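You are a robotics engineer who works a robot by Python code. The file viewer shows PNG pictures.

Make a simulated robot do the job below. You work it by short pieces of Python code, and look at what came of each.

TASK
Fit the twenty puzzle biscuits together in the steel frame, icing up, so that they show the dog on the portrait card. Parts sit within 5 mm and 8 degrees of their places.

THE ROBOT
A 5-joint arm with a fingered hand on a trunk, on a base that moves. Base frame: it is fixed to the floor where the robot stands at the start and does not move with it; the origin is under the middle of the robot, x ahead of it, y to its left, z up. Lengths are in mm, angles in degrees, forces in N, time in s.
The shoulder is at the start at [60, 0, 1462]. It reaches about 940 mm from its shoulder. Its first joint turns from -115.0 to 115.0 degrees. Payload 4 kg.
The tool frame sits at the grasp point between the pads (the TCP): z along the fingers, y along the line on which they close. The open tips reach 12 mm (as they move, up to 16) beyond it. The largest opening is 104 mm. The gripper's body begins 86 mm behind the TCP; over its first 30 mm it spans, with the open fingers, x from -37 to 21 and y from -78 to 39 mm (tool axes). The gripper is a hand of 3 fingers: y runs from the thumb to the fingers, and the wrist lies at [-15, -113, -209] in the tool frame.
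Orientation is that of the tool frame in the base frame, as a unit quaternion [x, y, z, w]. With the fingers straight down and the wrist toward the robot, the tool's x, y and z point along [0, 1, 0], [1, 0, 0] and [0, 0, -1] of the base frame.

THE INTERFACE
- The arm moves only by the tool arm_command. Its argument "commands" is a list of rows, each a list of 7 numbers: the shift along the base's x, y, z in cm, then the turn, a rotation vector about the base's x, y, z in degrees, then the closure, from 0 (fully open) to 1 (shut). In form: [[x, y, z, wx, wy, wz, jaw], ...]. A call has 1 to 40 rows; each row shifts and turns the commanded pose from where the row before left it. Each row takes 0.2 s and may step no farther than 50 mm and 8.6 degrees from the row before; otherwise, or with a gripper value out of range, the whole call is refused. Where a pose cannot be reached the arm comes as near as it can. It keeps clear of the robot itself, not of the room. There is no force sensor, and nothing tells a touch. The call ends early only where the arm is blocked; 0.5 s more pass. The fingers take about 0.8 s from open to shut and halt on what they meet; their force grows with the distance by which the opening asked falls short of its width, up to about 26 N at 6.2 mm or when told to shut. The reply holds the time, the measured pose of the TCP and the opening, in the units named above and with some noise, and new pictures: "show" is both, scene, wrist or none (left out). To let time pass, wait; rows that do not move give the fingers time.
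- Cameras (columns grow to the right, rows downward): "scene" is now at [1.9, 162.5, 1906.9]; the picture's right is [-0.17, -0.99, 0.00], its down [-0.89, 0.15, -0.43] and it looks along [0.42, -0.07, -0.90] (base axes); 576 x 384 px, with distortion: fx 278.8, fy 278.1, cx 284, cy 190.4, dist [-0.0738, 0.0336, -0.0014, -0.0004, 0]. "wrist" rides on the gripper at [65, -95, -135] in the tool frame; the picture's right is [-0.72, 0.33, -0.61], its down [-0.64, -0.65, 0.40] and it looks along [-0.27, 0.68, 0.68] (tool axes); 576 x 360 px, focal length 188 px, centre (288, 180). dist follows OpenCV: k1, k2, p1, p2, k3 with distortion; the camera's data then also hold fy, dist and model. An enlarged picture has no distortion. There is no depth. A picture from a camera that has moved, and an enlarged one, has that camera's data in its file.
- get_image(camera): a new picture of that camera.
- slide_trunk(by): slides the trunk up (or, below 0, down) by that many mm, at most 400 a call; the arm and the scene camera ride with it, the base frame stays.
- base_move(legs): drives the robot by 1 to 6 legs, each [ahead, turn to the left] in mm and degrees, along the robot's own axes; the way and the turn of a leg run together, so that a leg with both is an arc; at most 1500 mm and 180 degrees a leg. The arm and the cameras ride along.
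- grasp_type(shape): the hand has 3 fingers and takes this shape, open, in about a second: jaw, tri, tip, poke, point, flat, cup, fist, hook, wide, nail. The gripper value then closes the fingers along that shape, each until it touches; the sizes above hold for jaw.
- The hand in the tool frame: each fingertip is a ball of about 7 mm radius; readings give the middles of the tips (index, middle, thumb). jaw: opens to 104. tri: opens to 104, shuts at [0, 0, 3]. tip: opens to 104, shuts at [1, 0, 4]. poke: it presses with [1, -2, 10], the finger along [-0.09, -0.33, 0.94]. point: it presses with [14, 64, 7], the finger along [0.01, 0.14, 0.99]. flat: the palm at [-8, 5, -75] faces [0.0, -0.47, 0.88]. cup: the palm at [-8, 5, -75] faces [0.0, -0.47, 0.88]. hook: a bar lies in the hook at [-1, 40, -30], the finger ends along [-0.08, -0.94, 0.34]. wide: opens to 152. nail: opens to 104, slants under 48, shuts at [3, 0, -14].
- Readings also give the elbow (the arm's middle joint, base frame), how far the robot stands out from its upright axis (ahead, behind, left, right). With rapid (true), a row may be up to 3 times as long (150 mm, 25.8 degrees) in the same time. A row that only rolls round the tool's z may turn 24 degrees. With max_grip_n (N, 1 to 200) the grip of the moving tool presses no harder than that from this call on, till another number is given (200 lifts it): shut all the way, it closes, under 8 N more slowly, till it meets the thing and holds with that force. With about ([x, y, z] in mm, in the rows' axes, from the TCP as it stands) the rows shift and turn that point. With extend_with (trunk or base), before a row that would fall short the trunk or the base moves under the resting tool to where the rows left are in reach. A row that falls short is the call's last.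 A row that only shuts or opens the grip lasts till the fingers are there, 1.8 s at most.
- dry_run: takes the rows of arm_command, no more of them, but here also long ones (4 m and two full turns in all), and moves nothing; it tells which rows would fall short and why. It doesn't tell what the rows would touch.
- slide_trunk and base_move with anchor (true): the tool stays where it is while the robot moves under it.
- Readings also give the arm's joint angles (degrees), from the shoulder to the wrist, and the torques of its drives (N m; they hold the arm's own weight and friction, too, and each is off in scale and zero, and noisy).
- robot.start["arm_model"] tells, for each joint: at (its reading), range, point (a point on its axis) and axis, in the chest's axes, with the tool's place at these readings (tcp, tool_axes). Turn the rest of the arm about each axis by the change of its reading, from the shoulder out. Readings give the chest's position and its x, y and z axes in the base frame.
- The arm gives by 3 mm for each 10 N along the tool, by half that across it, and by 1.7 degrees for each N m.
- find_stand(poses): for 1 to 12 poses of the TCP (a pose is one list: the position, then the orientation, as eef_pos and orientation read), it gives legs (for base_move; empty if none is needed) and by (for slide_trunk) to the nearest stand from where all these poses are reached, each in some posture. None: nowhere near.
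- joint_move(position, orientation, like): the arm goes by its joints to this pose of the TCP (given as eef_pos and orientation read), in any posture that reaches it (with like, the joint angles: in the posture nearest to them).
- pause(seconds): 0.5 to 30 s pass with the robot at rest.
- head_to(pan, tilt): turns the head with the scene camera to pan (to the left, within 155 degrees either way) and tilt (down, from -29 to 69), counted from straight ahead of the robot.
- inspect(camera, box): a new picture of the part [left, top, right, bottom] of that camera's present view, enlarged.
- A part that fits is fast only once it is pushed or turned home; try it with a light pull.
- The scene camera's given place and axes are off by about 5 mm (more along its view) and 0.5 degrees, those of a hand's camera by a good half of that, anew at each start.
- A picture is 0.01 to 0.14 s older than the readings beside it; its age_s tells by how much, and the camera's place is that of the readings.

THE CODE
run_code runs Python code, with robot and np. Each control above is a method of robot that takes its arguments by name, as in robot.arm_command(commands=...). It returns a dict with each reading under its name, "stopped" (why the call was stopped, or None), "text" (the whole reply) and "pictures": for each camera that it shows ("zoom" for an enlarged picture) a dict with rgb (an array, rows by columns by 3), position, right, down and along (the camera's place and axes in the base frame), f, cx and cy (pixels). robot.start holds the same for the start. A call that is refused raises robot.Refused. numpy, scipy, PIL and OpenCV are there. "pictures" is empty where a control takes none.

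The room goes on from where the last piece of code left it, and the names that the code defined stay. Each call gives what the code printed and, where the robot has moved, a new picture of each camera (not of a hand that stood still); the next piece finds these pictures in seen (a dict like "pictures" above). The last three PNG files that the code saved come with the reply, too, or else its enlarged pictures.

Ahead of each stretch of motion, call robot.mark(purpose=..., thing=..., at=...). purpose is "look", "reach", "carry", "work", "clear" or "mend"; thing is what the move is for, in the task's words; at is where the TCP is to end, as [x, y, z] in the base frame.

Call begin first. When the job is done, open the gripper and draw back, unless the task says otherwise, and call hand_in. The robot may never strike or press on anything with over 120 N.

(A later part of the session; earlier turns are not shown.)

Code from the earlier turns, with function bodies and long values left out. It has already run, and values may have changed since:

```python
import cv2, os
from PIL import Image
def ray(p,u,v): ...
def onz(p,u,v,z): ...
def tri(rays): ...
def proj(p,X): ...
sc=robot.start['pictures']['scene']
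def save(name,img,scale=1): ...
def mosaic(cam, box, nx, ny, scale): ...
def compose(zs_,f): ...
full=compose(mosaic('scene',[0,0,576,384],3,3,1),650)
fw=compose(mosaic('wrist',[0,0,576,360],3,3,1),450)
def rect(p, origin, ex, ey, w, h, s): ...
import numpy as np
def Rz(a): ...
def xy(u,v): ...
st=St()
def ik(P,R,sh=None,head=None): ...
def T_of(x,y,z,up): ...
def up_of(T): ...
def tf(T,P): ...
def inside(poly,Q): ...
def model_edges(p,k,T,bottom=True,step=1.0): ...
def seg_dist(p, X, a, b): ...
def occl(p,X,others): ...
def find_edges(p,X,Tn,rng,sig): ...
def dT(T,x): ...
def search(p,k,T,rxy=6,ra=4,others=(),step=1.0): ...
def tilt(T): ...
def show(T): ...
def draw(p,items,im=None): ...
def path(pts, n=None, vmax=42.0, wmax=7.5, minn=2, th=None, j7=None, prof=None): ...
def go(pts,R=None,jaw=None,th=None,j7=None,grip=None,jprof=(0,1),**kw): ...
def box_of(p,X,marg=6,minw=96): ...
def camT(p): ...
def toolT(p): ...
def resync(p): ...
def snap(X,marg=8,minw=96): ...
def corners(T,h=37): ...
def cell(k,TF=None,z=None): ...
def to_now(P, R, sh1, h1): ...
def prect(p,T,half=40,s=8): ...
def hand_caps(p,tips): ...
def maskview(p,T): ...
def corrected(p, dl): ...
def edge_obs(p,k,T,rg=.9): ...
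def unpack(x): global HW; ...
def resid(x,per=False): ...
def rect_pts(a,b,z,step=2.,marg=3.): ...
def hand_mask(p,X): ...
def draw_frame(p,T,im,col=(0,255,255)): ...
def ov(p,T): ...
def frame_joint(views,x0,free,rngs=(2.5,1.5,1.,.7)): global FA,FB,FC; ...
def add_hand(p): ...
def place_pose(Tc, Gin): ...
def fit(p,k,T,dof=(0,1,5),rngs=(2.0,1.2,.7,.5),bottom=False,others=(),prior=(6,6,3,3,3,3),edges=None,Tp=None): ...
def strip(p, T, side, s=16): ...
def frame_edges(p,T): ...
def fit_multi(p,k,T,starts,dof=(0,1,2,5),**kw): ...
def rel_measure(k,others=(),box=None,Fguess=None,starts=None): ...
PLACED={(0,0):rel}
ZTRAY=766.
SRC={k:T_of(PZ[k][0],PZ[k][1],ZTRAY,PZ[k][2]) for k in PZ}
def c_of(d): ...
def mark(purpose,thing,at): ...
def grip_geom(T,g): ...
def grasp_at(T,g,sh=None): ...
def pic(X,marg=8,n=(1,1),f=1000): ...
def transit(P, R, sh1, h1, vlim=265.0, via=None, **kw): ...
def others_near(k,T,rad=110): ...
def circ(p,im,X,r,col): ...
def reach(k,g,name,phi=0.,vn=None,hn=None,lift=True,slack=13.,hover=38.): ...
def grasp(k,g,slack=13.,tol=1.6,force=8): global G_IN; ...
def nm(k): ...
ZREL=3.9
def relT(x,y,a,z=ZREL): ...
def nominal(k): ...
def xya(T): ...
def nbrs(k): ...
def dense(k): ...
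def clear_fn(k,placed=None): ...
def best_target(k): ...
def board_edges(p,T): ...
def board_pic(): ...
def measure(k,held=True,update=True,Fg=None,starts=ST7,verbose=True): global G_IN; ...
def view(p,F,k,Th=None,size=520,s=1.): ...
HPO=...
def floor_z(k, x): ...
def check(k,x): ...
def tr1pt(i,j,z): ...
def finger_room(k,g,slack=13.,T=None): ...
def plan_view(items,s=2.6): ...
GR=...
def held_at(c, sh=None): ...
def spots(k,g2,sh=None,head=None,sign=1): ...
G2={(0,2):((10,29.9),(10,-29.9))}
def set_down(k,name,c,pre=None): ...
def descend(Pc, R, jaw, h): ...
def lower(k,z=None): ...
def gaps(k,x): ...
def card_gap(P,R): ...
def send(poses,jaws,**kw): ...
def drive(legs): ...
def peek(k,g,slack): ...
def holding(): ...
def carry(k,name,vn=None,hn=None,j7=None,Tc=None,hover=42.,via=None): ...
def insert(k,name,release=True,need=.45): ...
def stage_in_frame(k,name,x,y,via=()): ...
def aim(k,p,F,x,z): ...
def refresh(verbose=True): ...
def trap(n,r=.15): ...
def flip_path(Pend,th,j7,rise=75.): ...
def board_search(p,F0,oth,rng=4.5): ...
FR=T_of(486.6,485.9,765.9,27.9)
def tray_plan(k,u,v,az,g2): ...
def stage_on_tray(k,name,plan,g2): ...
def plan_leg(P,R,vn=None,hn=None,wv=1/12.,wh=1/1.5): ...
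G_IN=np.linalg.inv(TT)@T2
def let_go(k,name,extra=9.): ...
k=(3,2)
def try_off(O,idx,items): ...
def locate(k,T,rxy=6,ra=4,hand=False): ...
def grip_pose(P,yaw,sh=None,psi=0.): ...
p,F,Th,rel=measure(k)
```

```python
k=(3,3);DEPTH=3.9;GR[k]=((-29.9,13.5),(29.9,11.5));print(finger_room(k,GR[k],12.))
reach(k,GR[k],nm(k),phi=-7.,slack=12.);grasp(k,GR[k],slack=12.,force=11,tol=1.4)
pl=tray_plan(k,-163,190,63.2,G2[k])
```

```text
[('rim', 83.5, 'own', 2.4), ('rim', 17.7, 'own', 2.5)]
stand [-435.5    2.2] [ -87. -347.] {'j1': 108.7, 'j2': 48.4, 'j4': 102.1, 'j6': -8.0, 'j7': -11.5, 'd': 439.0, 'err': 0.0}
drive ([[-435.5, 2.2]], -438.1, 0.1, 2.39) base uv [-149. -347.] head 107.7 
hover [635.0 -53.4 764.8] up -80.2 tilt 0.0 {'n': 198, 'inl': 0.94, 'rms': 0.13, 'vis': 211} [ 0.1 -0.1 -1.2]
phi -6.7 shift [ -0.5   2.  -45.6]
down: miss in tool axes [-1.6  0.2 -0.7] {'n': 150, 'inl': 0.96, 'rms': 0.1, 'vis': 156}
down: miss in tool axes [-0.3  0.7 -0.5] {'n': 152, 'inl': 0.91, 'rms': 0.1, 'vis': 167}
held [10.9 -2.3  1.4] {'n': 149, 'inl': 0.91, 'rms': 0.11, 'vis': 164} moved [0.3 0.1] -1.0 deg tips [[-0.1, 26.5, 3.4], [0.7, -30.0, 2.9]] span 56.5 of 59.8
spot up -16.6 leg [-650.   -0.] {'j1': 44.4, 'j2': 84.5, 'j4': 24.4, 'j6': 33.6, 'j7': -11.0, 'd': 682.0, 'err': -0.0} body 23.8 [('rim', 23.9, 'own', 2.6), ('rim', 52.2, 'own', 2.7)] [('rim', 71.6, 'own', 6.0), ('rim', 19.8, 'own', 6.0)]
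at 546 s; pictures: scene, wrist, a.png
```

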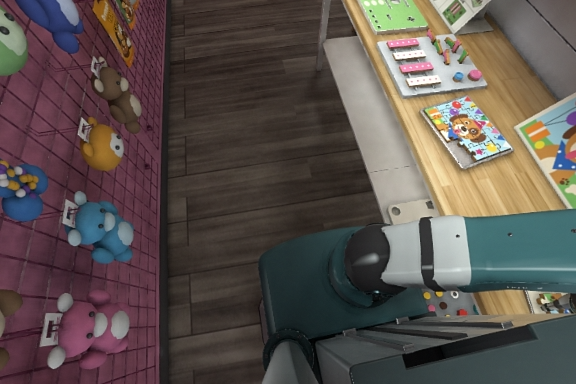

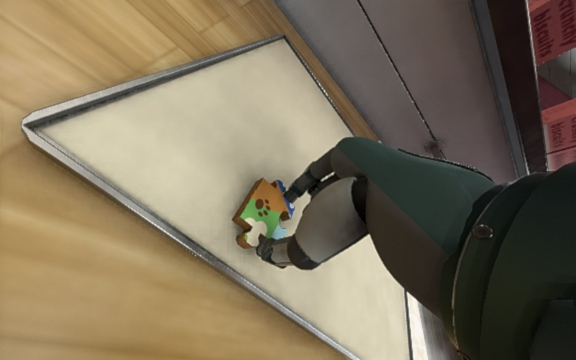

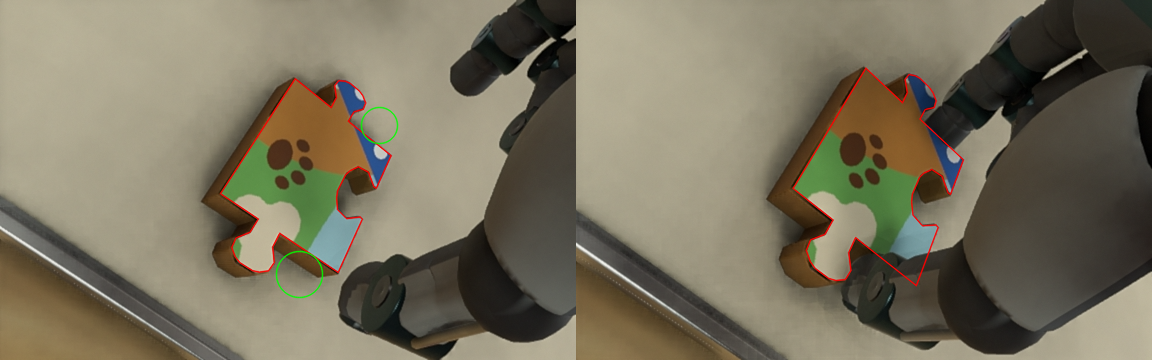

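```python
stage_on_tray(k,nm(k),pl,G2[k])
DEPTH=3.1;G2[k]=((8.5,29.9),(7.5,-29.9))
reach(k,G2[k],nm(k),phi=float(np.clip((-1.-grip_geom(SRC[k],G2[k])[1])/1.29,0,20)));grasp(k,G2[k],force=10,tol=1.4)
```

```text
drive ([[-650.4, -0.1]], -669.4, -0.6, -0.16) base uv [-818. -346.] head 107.6 
Traceback (most recent call last):
  File "code102", line 2, in <module>
    stage_on_tray(k,nm(k),pl,G2[k])
    ~~~~~~~~~~~~~^^^^^^^^^^^^^^^^^^
AssertionError: {'j1': np.float64(43.4), 'j2': np.float64(90.5), 'j4': np.float64(11.0), 'j6': np.float64(41.0), 'j7': np.float64(-11.0), 'd': 695, 'err': np.float64(-0.0)}
at 553 s; pictures: scene, wrist
```

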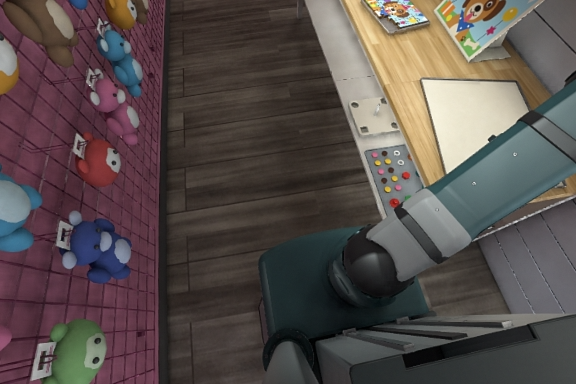

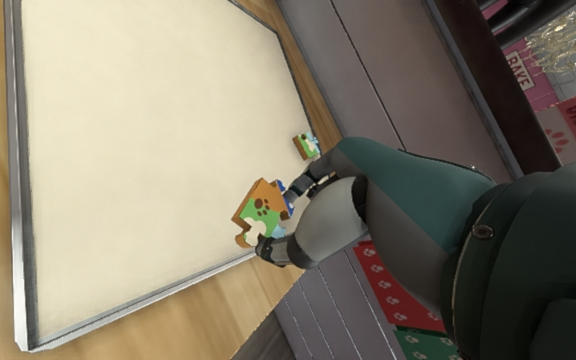

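```python
c=np.r_[xy(-178,182),ZTRAY+.4];P,R,T=held_at(c);print(ik(P,R),up_of(T),finger_room(k,GR[k],13,T),finger_room(k,G2[k],13,T));assert ik(P,R)['d']<686
mark('carry',nm(k),P);go([P+[0,0,48],P+[0,0,10]]);send([(P+[0,0,z],R) for z in (4,1.2,0)],1.0)
mark('clear',nm(k),P+[0,0,45]);send([(st.cp,st.cR)],c_of(st.span+3+11))
p=pic(corners(T,36),6);p['hand']=HPO;T1=toolT(p)@G_IN;T1[:3,:3]=Rz(up_of(T1)-90);T1=search(p,k,T1,4,6);T1,i=fit(p,k,T1,(0,1,2,5),prior=(4,4,2,3,3,4))
print('set down',show(T1),i,'planned',show(T));SRC[k]=T_of(T1[0,3],T1[1,3],ZTRAY,up_of(T1));assert i['inl']>.7
DEPTH=3.1;G2[k]=((8.5,29.9),(7.5,-29.9))
reach(k,G2[k],nm(k),phi=float(np.clip((-1.-grip_geom(SRC[k],G2[k])[1])/1.29,0,20)));grasp(k,G2[k],force=10,tol=1.4)
```

```text
{'j1': np.float64(43.7), 'j2': np.float64(83.6), 'j4': np.float64(26.4), 'j6': np.float64(32.5), 'j7': np.float64(-11.0), 'd': 680, 'err': np.float64(-0.0)} -15.990342513291262 [('rim', 40.0, 'own', 2.6), ('rim', 47.9, 'own', 2.7)] [('rim', 75.5, 'own', 6.0), ('rim', 14.9, 'own', 6.0)]
set down [624.1 11.9 764.7] up -17.3 tilt 0.0 {'n': 176, 'inl': 0.92, 'rms': 0.11, 'vis': 191} planned [626.7 11.0 766.4] up -16.0 tilt 1.0
stand [ 7.211e+02 -2.000e-01] [ -37. -346.] {'j1': 108.5, 'j2': 48.6, 'j4': 104.8, 'j6': -12.4, 'j7': 21.5, 'd': 426.0, 'err': 0.0}
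drive ([[721.1, -0.2]], 724.9, -1.1, -0.9) base uv [ -93. -341.] head 106.7 
hover [623.2 13.0 765.9] up -17.4 tilt 0.0 {'n': 145, 'inl': 0.91, 'rms': 0.12, 'vis': 160} [-0.9  1.1 -0.1]
phi 13.1 shift [ -2.5   2.6 -47.1]
down: miss in tool axes [ 0.7 -1.1 -1. ] {'n': 143, 'inl': 0.92, 'rms': 0.11, 'vis': 156}
held [ 8.4 -2.6  5. ] {'n': 140, 'inl': 0.92, 'rms': 0.12, 'vis': 152} moved [0.1 1. ] 0.2 deg tips [[-0.1, 27.1, 4.0], [-1.2, -30.2, 3.3]] span 57.3 of 59.8
at 570 s; pictures: scene, wrist, a.png
```

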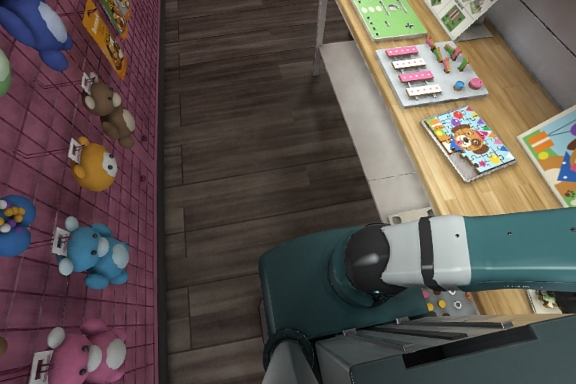

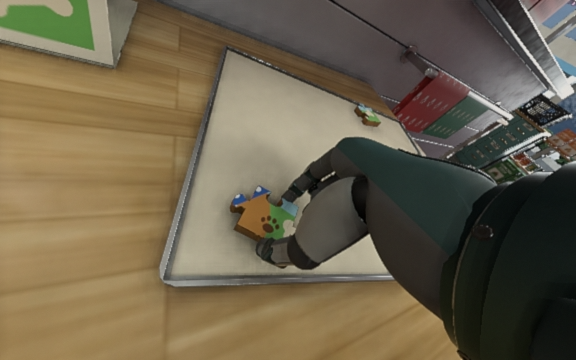

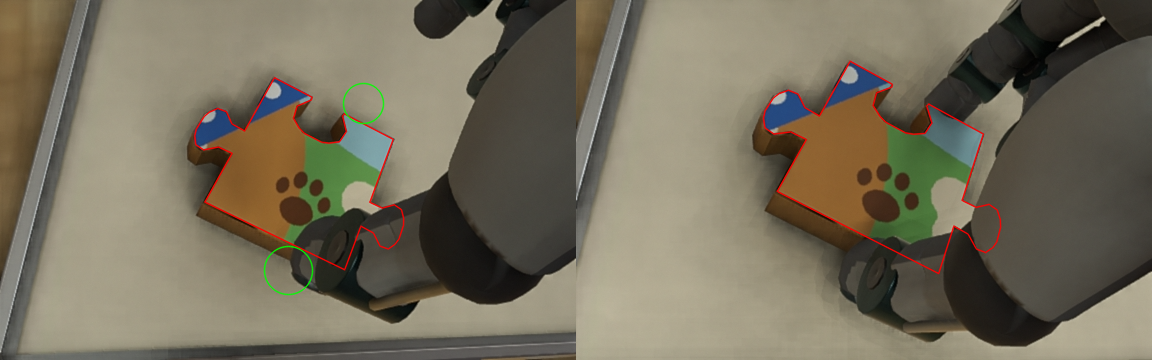

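```python
carry(k,nm(k));lower(k);insert(k,nm(k));refresh()
```

```text
stand [21.1  0.8] [ -14. -340.] {'j1': 64.0, 'j2': 48.1, 'j4': 105.5, 'j6': -12.4, 'j7': 23.4, 'd': 423.0, 'err': -0.0}
drive ([[21.1, 0.8]], 23.0, 1.4, 0.83) base uv [ -72. -342.] head 107.5 
frame [-1.3  0.6  0.4] inl 0.84/2113 | (2, 3) [-1.2 -0.1  0.2] 61 | (3, 2) [ 0.1  1.1 -0.6] 158
  held off [-2.3 -2.7 -1.2] z 46.2 tilt 1.3 inl 0.93 slip [-0.  -0.3 -0. ] 0.2 gaps [-0.2, -1.4, -1.0]
target [-0.5  0.4  0.1] tilt left 0.1 shift [  3.4   0.4 -26. ]
frame [-0.6  1.3  1. ] inl 0.77/2130
  held off [-1.4  0.3 -0.1] z 19.1 tilt 0.3 inl 0.92 slip [0.  0.1 0. ] 0.1 gaps [1.6, 0.5, 2.3]
wanted z 15.1
frame [-0.6 -0.3 -0.5] inl 0.76/2135 | (2, 3) [-1.1  0.1  0.2] 105 | (3, 2) [-0.7  0.9 -0.3] 196
  held off [-1.4  0.2  0.6] z 15.8 tilt 0.3 inl 0.95 slip [ 0.1 -0.3  0. ] 0.6 gaps [1.2, 1.0, 2.1]
lies at [-0.5  1.  -0.5] z 4.1 {'n': 159, 'inl': 0.97, 'rms': 0.09, 'vis': 164} gaps [1.0, 1.3, 2.9]
F [ 0.3  0.1 -0.7] 00 -0.5 0.3 1.9 | 01 0.7 2.4 0.4 | 02 1.3 0.5 -0.7 | 03 0.4 2.5 -0.6 | 04? -0.7 -0.5 -0.1 | 10 0.9 2.3 1.2 | 11 0.8 2.4 -0.6 | 12 0.0 2.5 -0.4 | 13 -0.8 1.8 -0.4 | 14? -1.5 0.0 -0.6 | 20 0.8 2.2 -0.5 | 21 -0.0 1.3 -1.1 | 22 -0.5 1.1 -0.3 | 23 -1.0 0.6 0.4 | 24? -0.9 0.4 0.7 | 30 -0.6 2.0 -0.2 | 31 -1.1 1.5 -0.9 | 32 -0.9 0.5 -0.9 | 33 -0.5 1.1 -0.5
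at 577 s; pictures: scene, wrist, a.png, b.png
```

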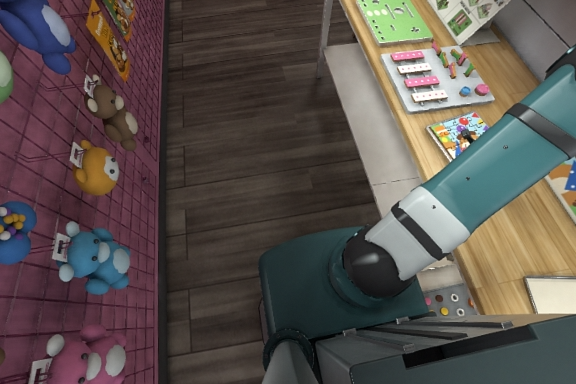

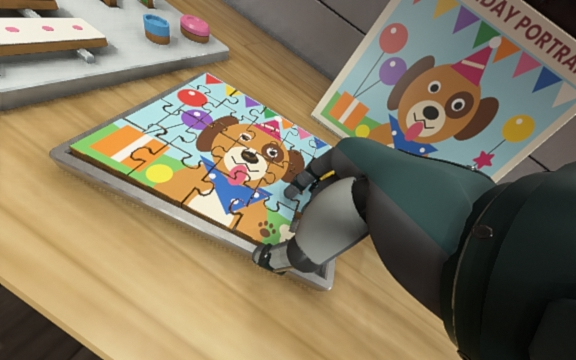

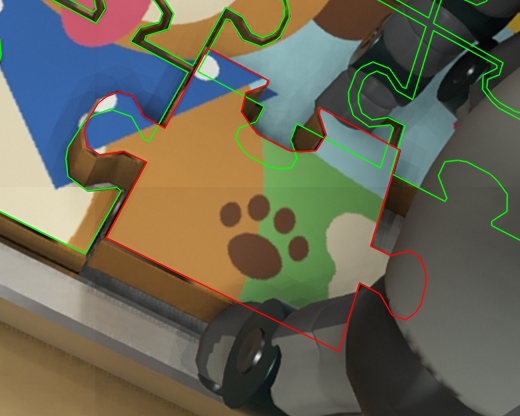

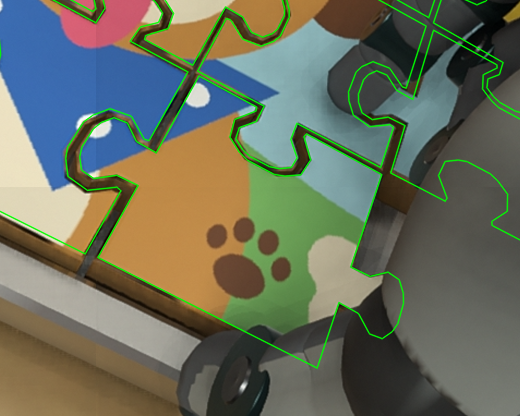

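```python
k=(3,4);DEPTH=3.2;reach(k,GR[k],nm(k),phi=-2.,slack=10.);p0,T=peek(k,GR[k],10.)
```

```text
stand [-4.13e+02 -2.00e-01] [-426. -342.] {'j1': 94.4, 'j2': 72.4, 'j4': 49.2, 'j6': 21.4, 'j7': -3.3, 'd': 635.0, 'err': -0.0}
drive ([[-413.0, -0.2]], -420.9, -1.0, -0.18) base uv [-494. -341.] head 107.3 
[915.4 -197.5 766.5] up 22.5 tilt 0.0 {'n': 161, 'inl': 0.89, 'rms': 0.13, 'vis': 181}
at 584 s; pictures: scene, wrist, a.png
```

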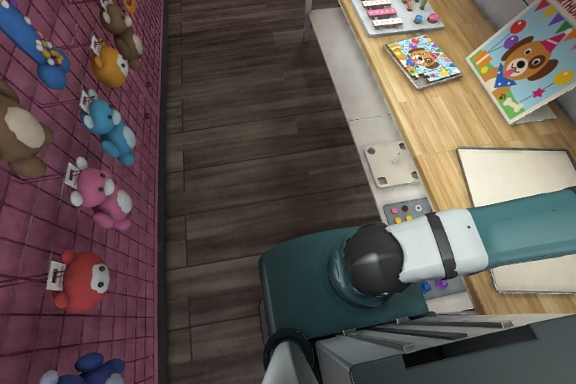

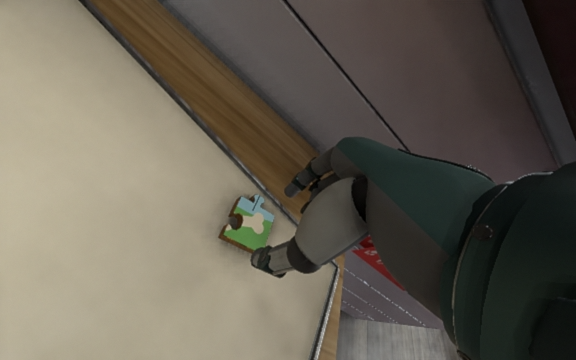

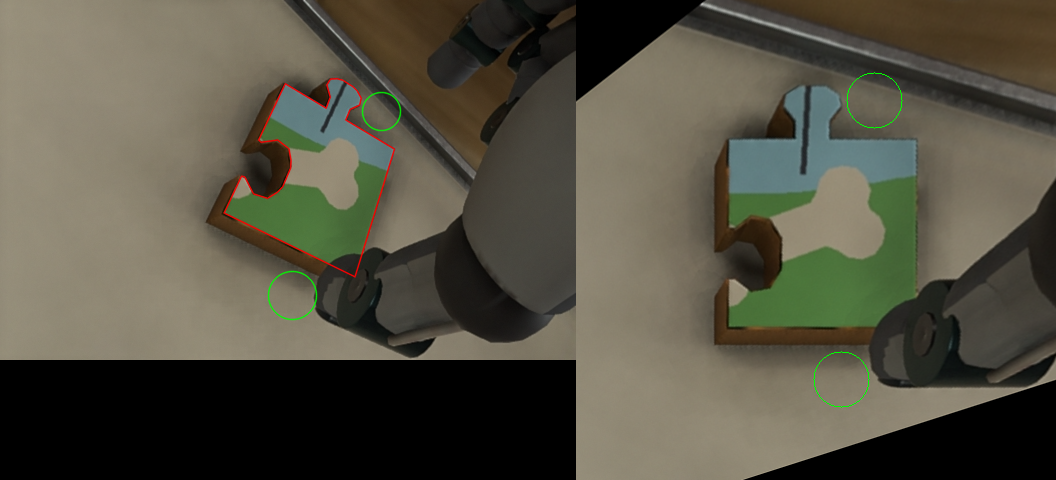

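```python
GR[k]=((14.7,29.9),(6,-29.9));grasp(k,GR[k],slack=10.,force=10,tol=1.5);Image.open('a.png').save('c.png')
print('top at tips',G_IN[2,3]-(G_IN[0,3]+.7)*G_IN[2,0]/G_IN[0,0])
carry(k,nm(k));lower(k)
```

```text
hover [915.4 -197.5 766.5] up 22.5 tilt 0.0 {'n': 161, 'inl': 0.89, 'rms': 0.13, 'vis': 181} [-0.6 -1.4  0.5]
phi -0.7 shift [  1.9  -1.3 -39.9]
down: miss in tool axes [-0.4 -1.3 -2.9] {'n': 140, 'inl': 0.94, 'rms': 0.1, 'vis': 149}
down: miss in tool axes [-0.3 -2.6  0.8] {'n': 155, 'inl': 0.97, 'rms': 0.11, 'vis': 160}
down: miss in tool axes [-0.1 -2.4  0.5] {'n': 153, 'inl': 0.95, 'rms': 0.1, 'vis': 161}
held [ 9.7 -3.7  4.4] {'n': 152, 'inl': 0.94, 'rms': 0.11, 'vis': 161} moved [0.1 2.8] -0.5 deg tips [[0.2, 27.4, 4.0], [0.3, -29.7, 3.3]] span 57.1 of 60.4
top at tips 4.311184455916798
stand [6.038e+02 4.000e-01] [ 170. -342.] {'j1': 88.6, 'j2': 42.9, 'j4': 114.1, 'j6': -13.7, 'j7': 1.0, 'd': 380.0, 'err': 0.0}
drive ([[603.8, 0.4]], 596.5, 0.4, -0.31) base uv [ 103. -338.] head 107.0 
  (tilted in hand)
frame [-1.3 -0.4 -1.9] inl 0.74/2330 | (2, 4) [-0.1  1.1 -0.6] 135 | (3, 3) [-0.5  1.  -0.5] 204
  held off [10.5  2.5 -4.6] z 49.0 tilt 3.1 inl 0.96 slip [0.3 0.1 0. ] -2.5 gaps [-8.5, -0.5, -10.1]
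target [-0.4  0.7 -0.1] tilt left -4.7 shift [ -6.5   9.8 -28.6]
Traceback (most recent call last):
  File "code106", line 4, in <module>
    carry(k,nm(k));lower(k)
                   ~~~~~^^^
AssertionError
at 594 s; pictures: scene, wrist, a.png, c.png
```

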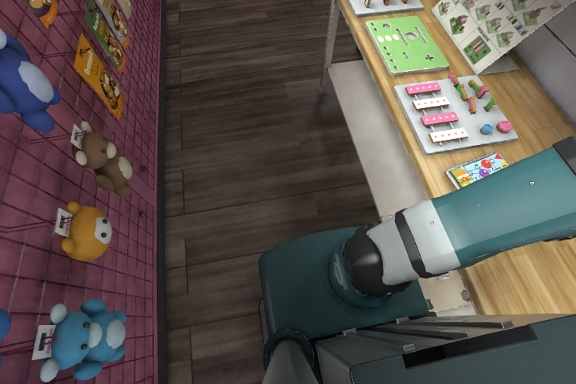

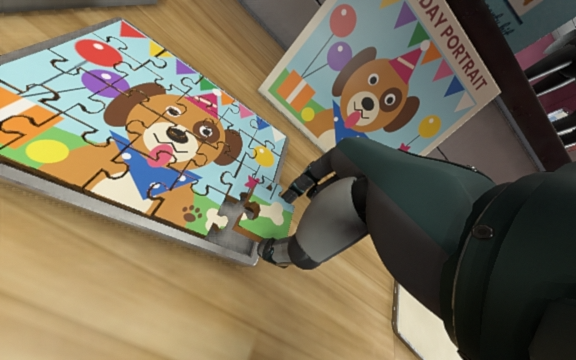

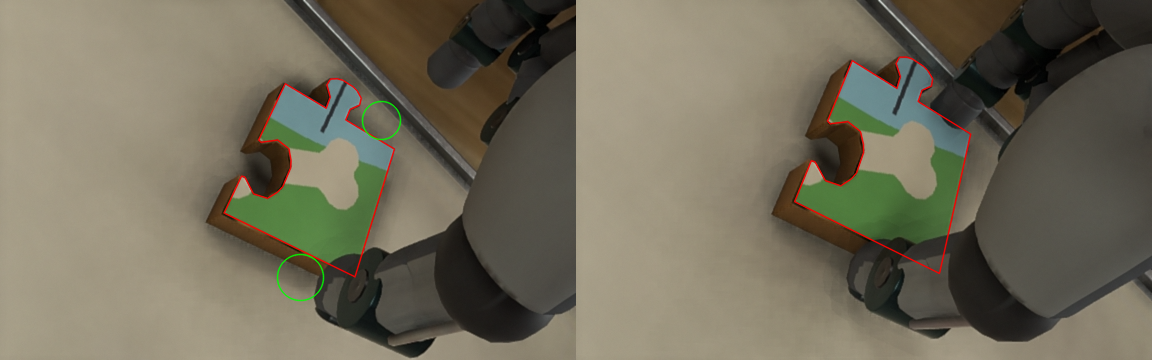

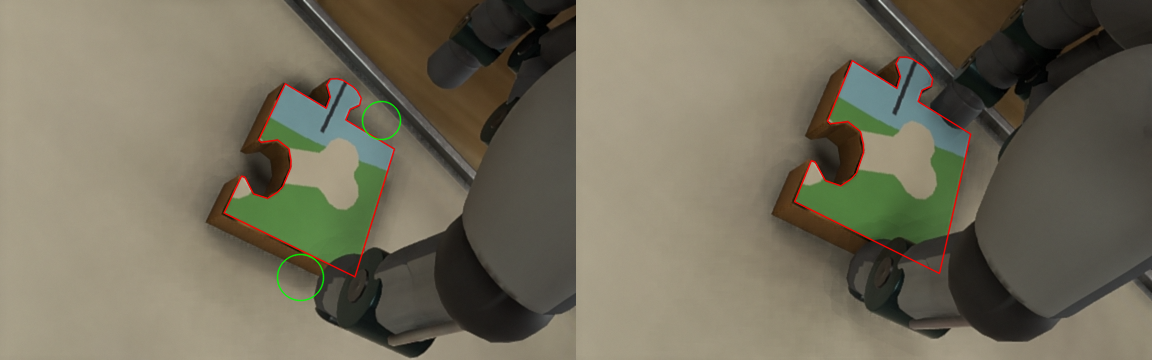

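```python
TP=FR@relT(*nominal(k))@np.linalg.inv(G_IN);leg,sh1,h1=plan_leg(TP[:3,3],TP[:3,:3]);print(leg);assert abs(leg[0])<90
drive([[leg[0],0]]);holding();lower(k)
```

```text
[-58.04750568   0.42604226]
drive ([[-58.0, 0.0]], -57.3, -0.9, -0.01) base uv [  46. -338.] head 107.0 
frame [-0.4 -0.1  0.5] inl 0.70/1911 | (2, 4) [-0.   1.1 -0.7] 207 | (3, 3) [-0.6  1.  -0.5] 194
  held off [67.5 -8.3 -5.3] z 49.2 tilt 3.1 inl 0.98 slip [-0.2  0.1  0. ] -0.6 gaps [25.9, 57.4, -67.4]
target [-0.4  0.7 -0.2] tilt left -0.3 shift [-23.4  65.  -29.6]
frame [-1.2 -0.1 -0.9] inl 0.83/2289
  held off [-2.1 -0.4 -0.7] z 19.1 tilt 0.1 inl 0.96 slip [-0.1  0.1  0. ] -0.4 gaps [-0.1, 0.5, 1.5]
at 598 s; pictures: scene, wrist, a.png
```

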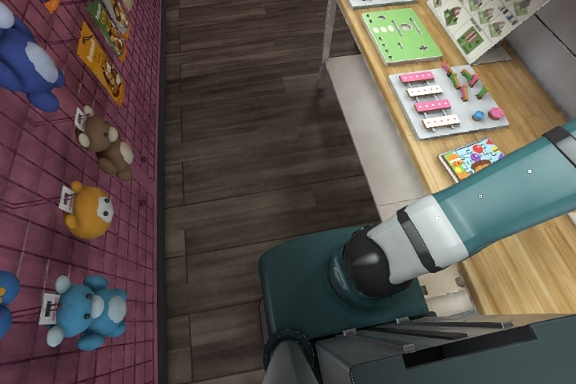

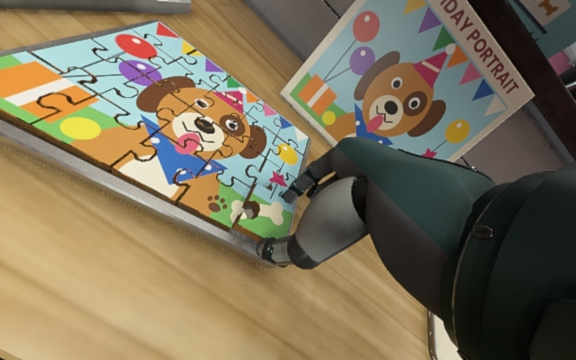

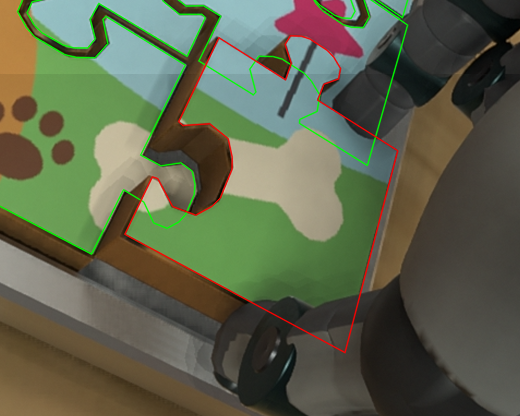

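```python
st.tgt=st.tgt+[-.4,0,0]
insert(k,nm(k));refresh()
```

```text
correct [1.4 1.  0.4]
frame [-0.   0.2 -1.5] inl 0.83/2282
  held off [-1.7  0.6 -0.7] z 18.8 tilt 0.2 inl 0.98 slip [-0. -0.  0.] -0.0 gaps [0.7, 0.9, 2.4]
wanted z 13.0
frame [ 0.1  0.2 -0.5] inl 0.80/2215 | (2, 4) [-0.1  1.6 -0.5] 115 | (3, 3) [-0.6  1.4  0.2] 199
  held off [-0.9  1.6 -0.7] z 14.2 tilt 0.2 inl 0.94 slip [-0.  -0.2  0. ] 0.1 gaps [1.5, 1.5, 2.7]
lies at [ 0.6  1.9 -0.2] z 4.5 {'n': 174, 'inl': 0.99, 'rms': 0.11, 'vis': 175} gaps [0.9, 1.0, 1.4]
F [-0.4  0.7  0.1] 00? -0.5 0.3 1.9 | 01 1.5 2.1 0.4 | 02 2.0 0.3 -0.8 | 03 1.1 2.2 -0.5 | 04? -0.7 -0.5 -0.1 | 10 1.9 2.1 1.1 | 11 1.5 2.2 -0.5 | 12 0.8 2.3 -0.4 | 13 0.1 1.5 -0.8 | 14 -2.0 1.0 -0.7 | 20 1.7 2.1 -0.6 | 21 0.8 1.2 -1.2 | 22 0.2 1.0 -0.4 | 23 -0.0 0.9 0.8 | 24 0.7 1.6 -0.8 | 30 0.2 2.1 -0.2 | 31 -0.3 1.5 -0.8 | 32 -0.2 0.5 -0.9 | 33 0.2 1.5 0.5 | 34 1.4 1.9 -0.2
at 601 s; pictures: scene, wrist, a.png, b.png
```

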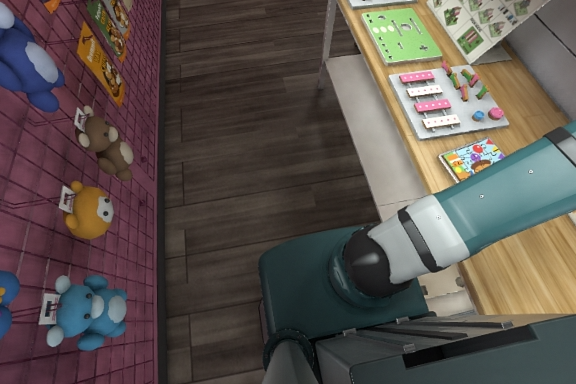

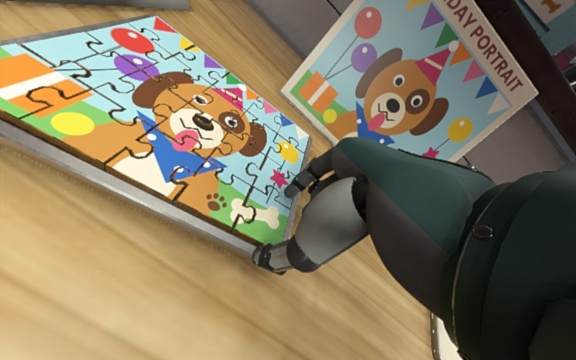

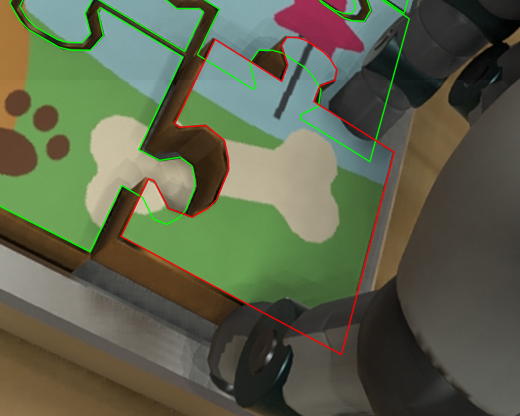

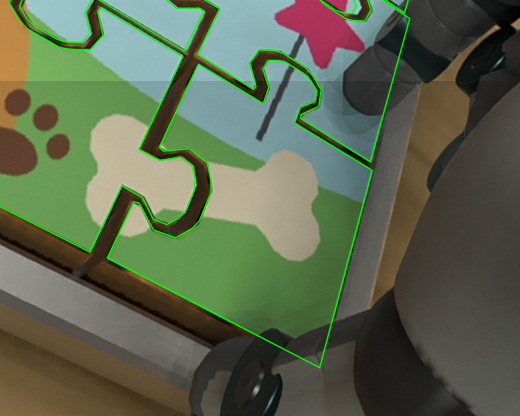

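```python
Pe=np.r_[xy(95,120),915];mark('clear','puzzle biscuits in the steel frame',Pe)
go([st.cp+[0,0,90],Pe],R=grip_pose(Pe,17)[0],jaw=0.,jprof=(.25,1))
pw=compose(mosaic('wrist',[20,20,300,290],3,3,1),1000)
F,i=fit_multi(pw,None,FR,board_search(pw,FR,[]),edges=board_edges,rngs=(1.3,.8,.5));print(show(F),i)
oth=[(q,F@T) for q,T in PLACED.items()]
F2,i2=fit(pw,None,F,(0,1,5),edges=frame_edges,others=oth,rngs=(1.,.6,.5));print(show(F2),i2)
ALL={}
for q in sorted(PLACED):
    T3_,i3=fit(pw,q,F@PLACED[q],rngs=(1.3,.8,.5));T6,i6=fit(pw,q,T3_,range(6),rngs=(.8,.5),prior=(3,3,3,5,5,3));r3=np.linalg.inv(F2)@T3_;r6=np.linalg.inv(F2)@T6;ALL[q]=T3_
    print(q,(xya(r3)-nominal(q)).round(1),'inl',i3['inl'],'z %.1f tilt %.1f'%(r6[2,3],tilt(r6)))
top=rect(pw,tf(F2,[-140,115,ZREL])[0],F2[:3,0],-F2[:3,1],280,230,4);save('a.png',top)
ps=compose(mosaic('scene',[380,20,576,260],2,3,1),1000);save('b.png',ps['rgb'])
```

```text
[485.3 487.8 764.3] up 27.9 tilt 0.0 {'n': 1638, 'inl': 0.66, 'rms': 0.17, 'vis': 2474}
[485.4 487.7 764.3] up 27.9 tilt 0.0 {'n': 256, 'inl': 0.4, 'rms': 0.15, 'vis': 637}
(0, 0) [ 0.4 -0.2  2. ] inl 0.76 z 2.8 tilt 0.5
(0, 1) [1.3 2.  0.4] inl 0.92 z 5.4 tilt 0.3
(0, 2) [ 1.8  0.1 -0.5] inl 0.65 z 5.3 tilt 0.5
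(0, 3) [ 0.8  2.  -0.7] inl 0.85 z 4.7 tilt 0.8
(0, 4) [-0.2 -0.9 -0.8] inl 0.38 z 7.6 tilt 1.1
(1, 0) [1.8 2.1 1.1] inl 0.98 z 5.2 tilt 0.1
(1, 1) [ 1.4  2.1 -0.5] inl 0.91 z 4.8 tilt 0.3
(1, 2) [ 0.6  2.2 -0.5] inl 0.82 z 5.0 tilt 0.4
(1, 3) [-0.2  1.4 -0.8] inl 0.79 z 5.4 tilt 0.5
(1, 4) [-2.3  0.9 -0.9] inl 0.5 z 4.3 tilt 1.1
(2, 0) [ 1.7  2.1 -0.7] inl 0.95 z 4.5 tilt 0.7
(2, 1) [ 0.7  1.  -1.2] inl 0.93 z 5.0 tilt 0.4
(2, 2) [-0.1  0.9 -0.5] inl 0.9 z 5.1 tilt 0.7
(2, 3) [-0.4  0.8  0.7] inl 0.79 z 6.1 tilt 0.7
(2, 4) [ 0.6  1.4 -1. ] inl 0.68 z 6.8 tilt 0.2
(3, 0) [-0.   2.  -0.2] inl 0 z 3.9 tilt 0.0
(3, 1) [-0.7  1.4 -0.9] inl 0.94 z 4.2 tilt 1.2
(3, 2) [-0.7  0.4 -0.8] inl 0.9 z 5.8 tilt 0.2
(3, 3) [-0.2  1.4  0.6] inl 0.8 z 5.1 tilt 0.9
(3, 4) [ 1.   1.7 -0.4] inl 0.79 z 6.0 tilt 0.2
at 606 s; pictures: scene, wrist, a.png, b.png
```

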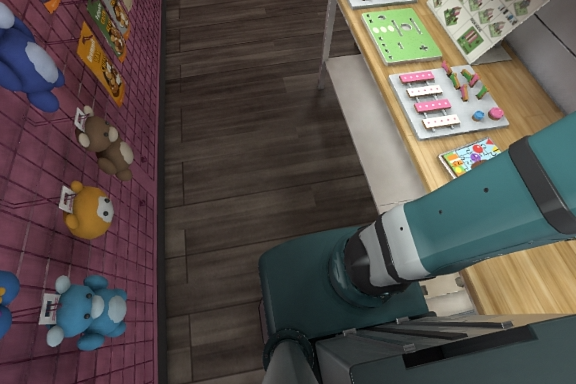

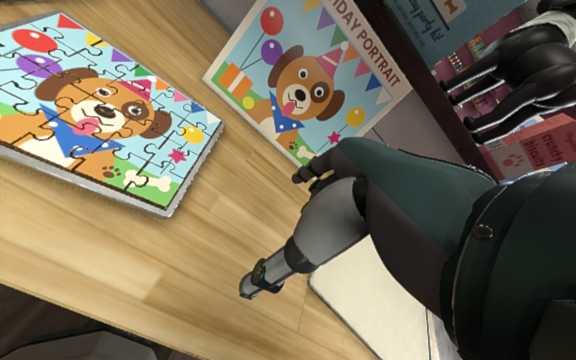

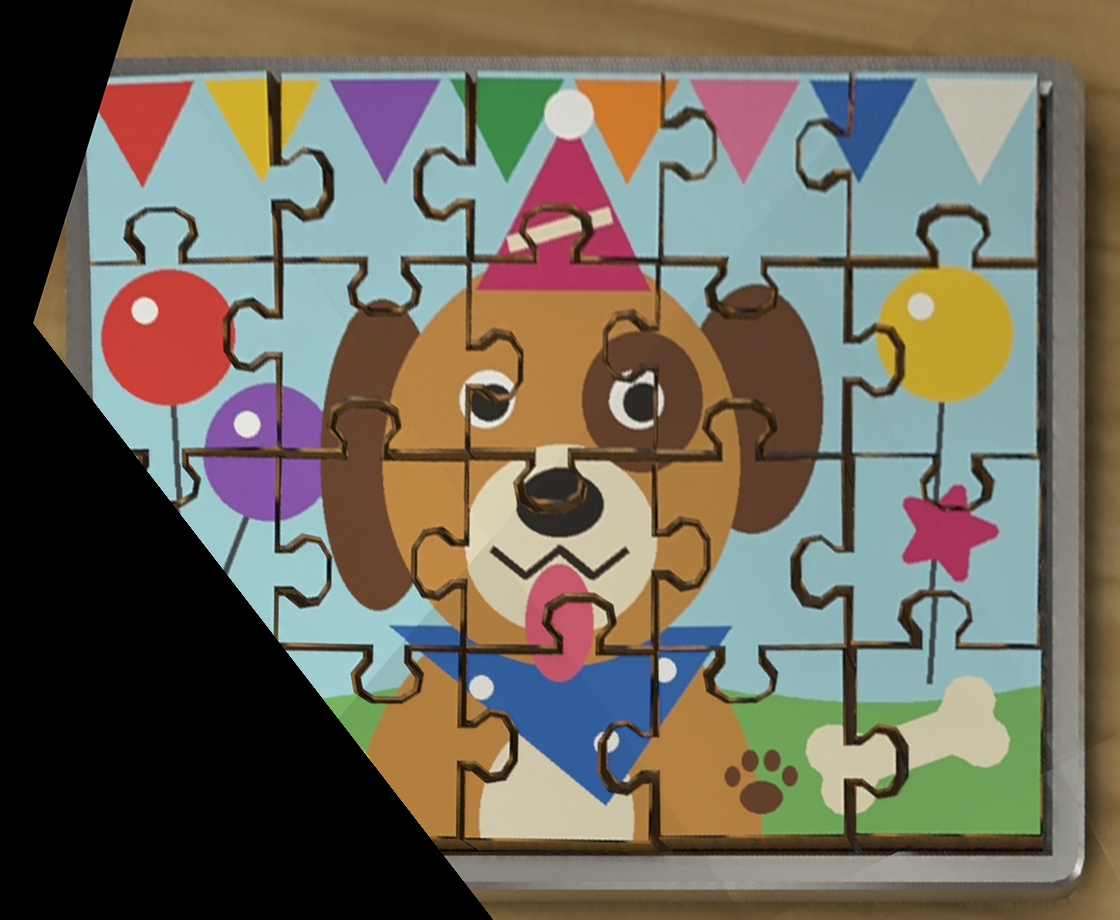

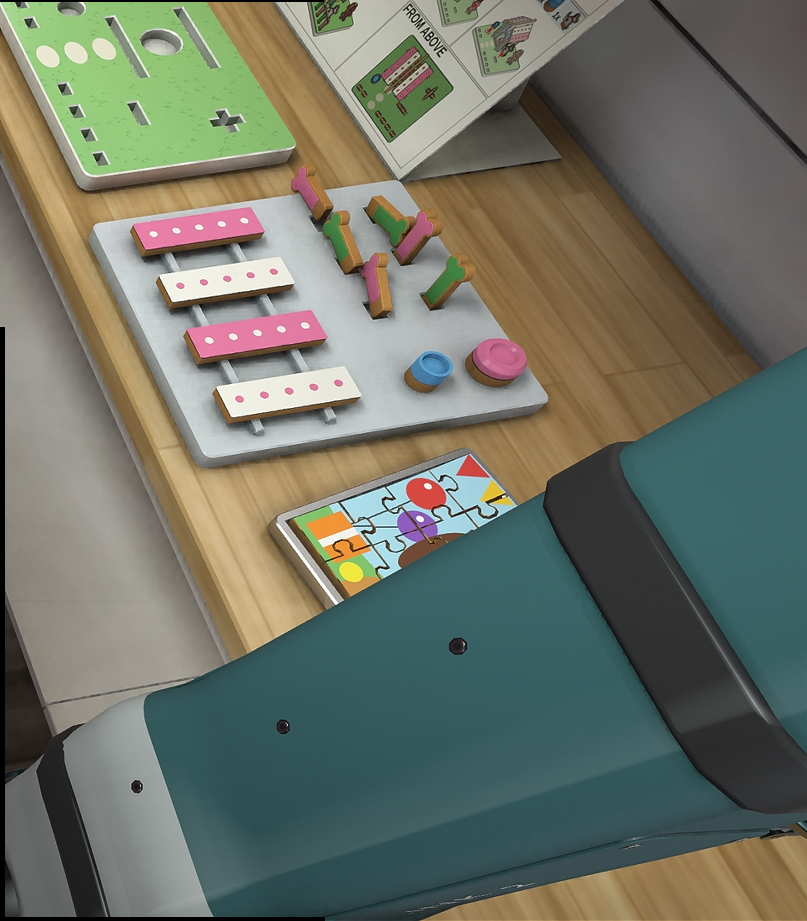

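```python
for q in ((0,4),(1,4)):
    T=search(pw,q,F@relT(*nominal(q),ZREL+1),3.5,2,step=.5);T3_,i3=fit(pw,q,T,(0,1,2,5),rngs=(.8,.5));r3=np.linalg.inv(F2)@T3_;print(q,(xya(r3)-nominal(q)).round(1),'z %.1f'%r3[2,3],i3)
# bone biscuits of the other kit: start wrist picture against the present scene picture
startpx=[(282,165),(329,178),(312,193),(357,207),(343,224),(384,238)];nowpx=[(305,178),(380,208),(338,222),(424,220),(376,263),(458,266)]
for a,b in zip(startpx,nowpx):
    x,e=tri([ray(fw,*a),ray(ps,*b)]);print(x.round(0),np.round(e,1))
print('card',tri([ray(full,459,443),ray(fw,545,416)])[0].round(0),onz(pw,*proj(pw,onz(seen['wrist'],202,80,760))[0],760).round(0),st.gap)
```

```text
(0, 4) [ 0.5 -2.  -0.9] z 7.9 {'n': 179, 'inl': 0.9, 'rms': 0.14, 'vis': 200}
(1, 4) [ 0.4 -1.4 -0.2] z 7.1 {'n': 200, 'inl': 0.95, 'rms': 0.11, 'vis': 211}
[427. 981. 779.] [15.6 15.6]
[444. 877. 831.] [5.5 5.5]
[441. 907. 789.] [12.5 12.5]
[505. 905. 800.] [1.8 1.8]
[469. 858. 785.] [9. 9.]
[531. 855. 792.] [0.4 0.4]
card [658. 521. 761.] [659. 522. 760.] 92.7
at 606 s; pictures: none, as the robot has not moved
```

```python
fs=sorted(os.listdir('pics'));sc_=[f for f in fs if 'scene' in f];print(sc_[:12])
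def crop(f,b,s): im=Image.open('pics/'+f).convert('RGB').crop(b);return np.array(im.resize((int(im.width*s),int(im.height*s)),Image.LANCZOS))
A=cv2.resize(full['rgb'][490:620,190:380],None,fx=2.6,fy=2.6,interpolation=cv2.INTER_CUBIC)
B=cv2.resize(fw['rgb'][140:300,250:460],None,fx=2.1,fy=2.1,interpolation=cv2.INTER_CUBIC)
C=cv2.resize(ps['rgb'][150:340,270:500],None,fx=1.8,fy=1.8,interpolation=cv2.INTER_CUBIC)
H=336;save('a.png',np.hstack([A[:H],B[:H],C[:H]]))
ims=[np.array(Image.open('pics/'+f).convert('RGB')) for f in sc_[:12]]
save('b.png',np.vstack([np.hstack([cv2.resize(i,(432,288)) for i in ims[j:j+3]]) for j in (3,6,9)]))
```

```text
['000_scene.json', '000_scene.png', '001_scene.json', '001_scene.png', '042_scene.json', '042_scene.png', '045_scene.json', '045_scene.png', '051_scene.json', '051_scene.png', '070_scene.json', '070_scene.png']
Traceback (most recent call last):
  File "code111", line 8, in <module>
    ims=[np.array(Image.open('pics/'+f).convert('RGB')) for f in sc_[:12]]
                  ~~~~~~~~~~^^^^^^^^^^^
PIL.UnidentifiedImageError: cannot identify image file 'pics/000_scene.json'
at 606 s; pictures: a.png
```

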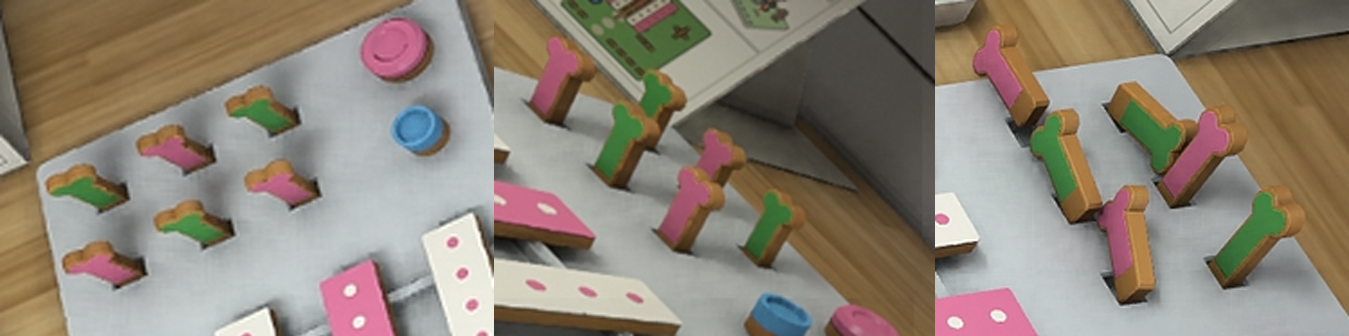

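```python
import json
js=[f for f in fs if f.endswith('scene.json')];print(json.load(open('pics/'+js[5])))
BC=np.array([480,905,785.]);tiles=[]
for f in js:
    j=json.load(open('pics/'+f));p={k_:(np.array(v) if isinstance(v,list) else v) for k_,v in j.items()}
    if 'position' not in p: continue
    if (BC-p['position'])@p['along']<100: continue
    c=proj(p,BC)[0]
    if not(25<c[0]<560 and 20<c[1]<365): continue
    im=np.pad(np.array(Image.open('pics/'+f.replace('json','png')).convert('RGB')),((40,40),(40,40),(0,0)));x,y=int(c[0])+40,int(c[1])+40
    t=cv2.resize(im[y-28:y+28,x-34:x+34],None,fx=2.4,fy=2.4,interpolation=cv2.INTER_CUBIC);cv2.putText(t,f[:4],(2,14),0,.5,(255,255,0),1);tiles.append(t)
print(len(tiles));tiles=tiles[:56];tiles+=[tiles[0]*0]*((-len(tiles))%8)
save('a.png',np.vstack([np.hstack(tiles[i:i+8]) for i in range(0,len(tiles),8)]))
bs0=compose(mosaic('scene',[432,45,512,110],1,2,1),2400);save('b.png',bs0['rgb'],1.3)
```

```text
{'position': [-116.3, -112.9, 1507.2], 'right': [0.8189, 0.5739, -0.0001], 'down': [0.5184, -0.7398, -0.429], 'along': [-0.2463, 0.3513, -0.9033], 'f': 278.8, 'cx': 284.0, 'cy': 190.4, 'fy': 278.1, 'dist': [-0.0738, 0.0336, -0.0014, -0.0004, 0], 'model': 'radial', 'age_s': 0.024}
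101
at 608 s; pictures: a.png, b.png
```

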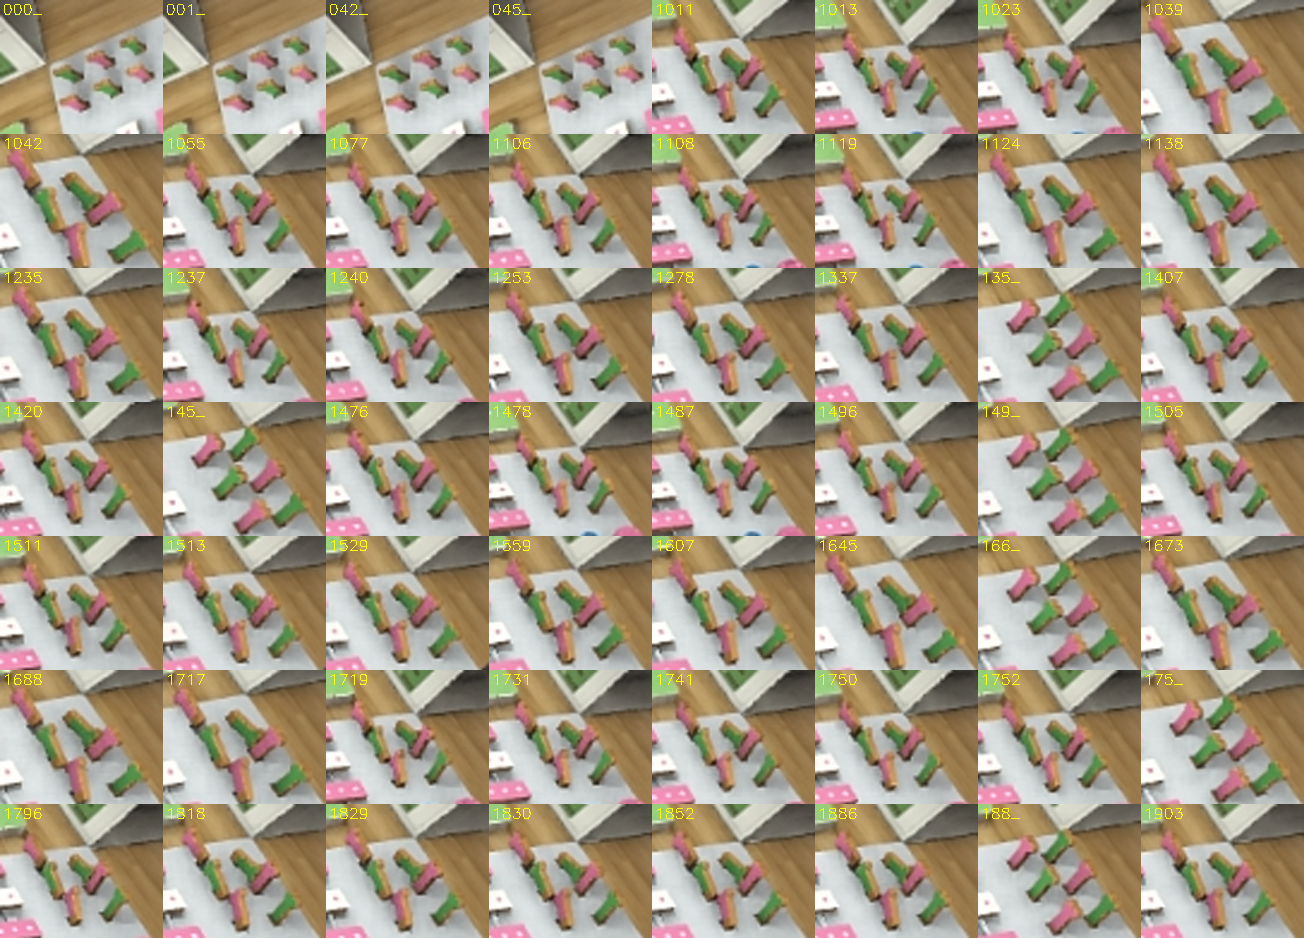

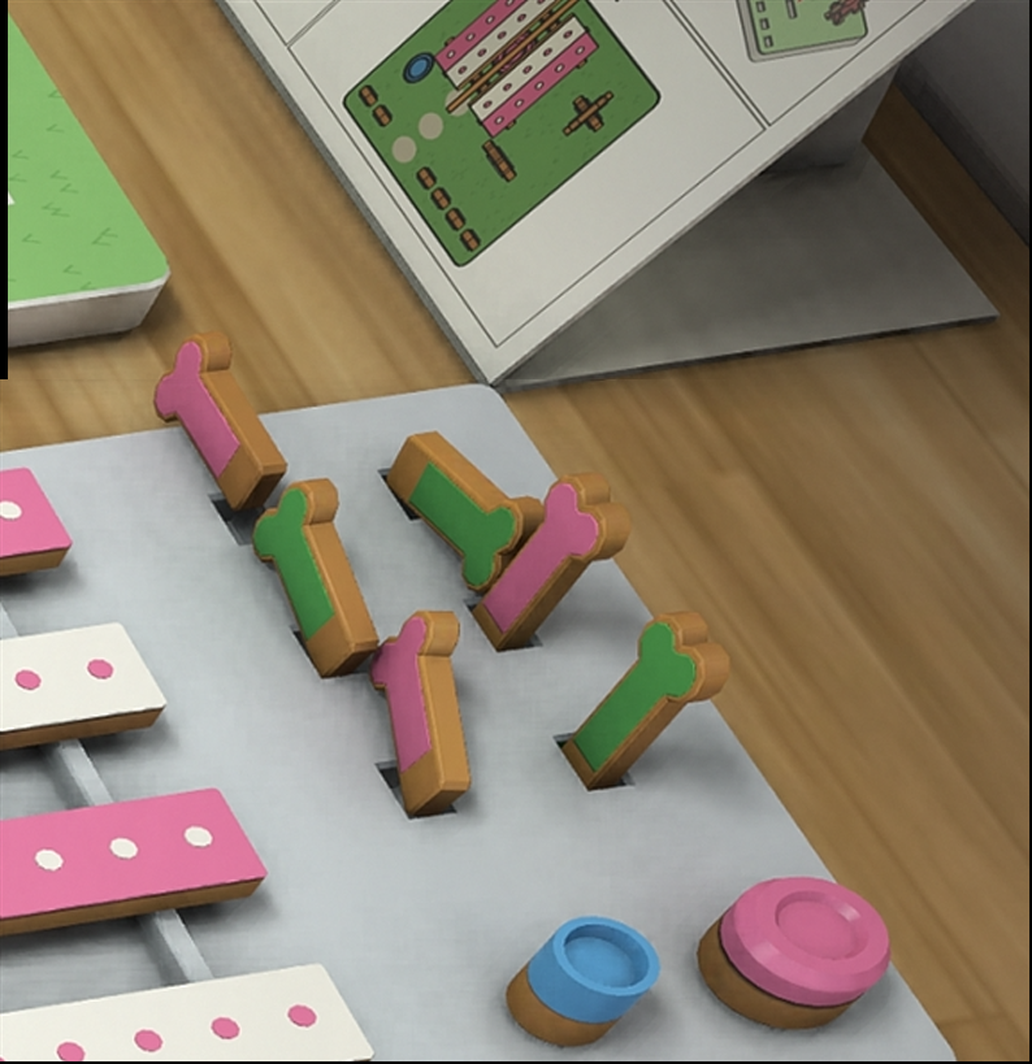

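```python
print({k:(np.round(v,2) if not isinstance(v,(str,dict)) else v) for k,v in vars(st).items()})
import os
print(os.listdir('.')[:60])
sc=robot.get_image(camera='scene')['pictures']['scene']
print({k:v for k,v in sc.items() if k!='rgb'})
save('a.png',sc['rgb'],2)
save('b.png',bs0['rgb'],1)
print(bs0['rgb'].shape,{k:v for k,v in bs0.items() if k!='rgb'})
```

```text
Traceback (most recent call last):
  File "code114", line 1, in <module>
    print({k:(np.round(v,2) if not isinstance(v,(str,dict)) else v) for k,v in vars(st).items()})
              ~~~~~~~~^^^^^
TypeError: unsupported operand type(s) for *: 'NoneType' and 'float'
at 608 s; pictures: none, as the robot has not moved
```

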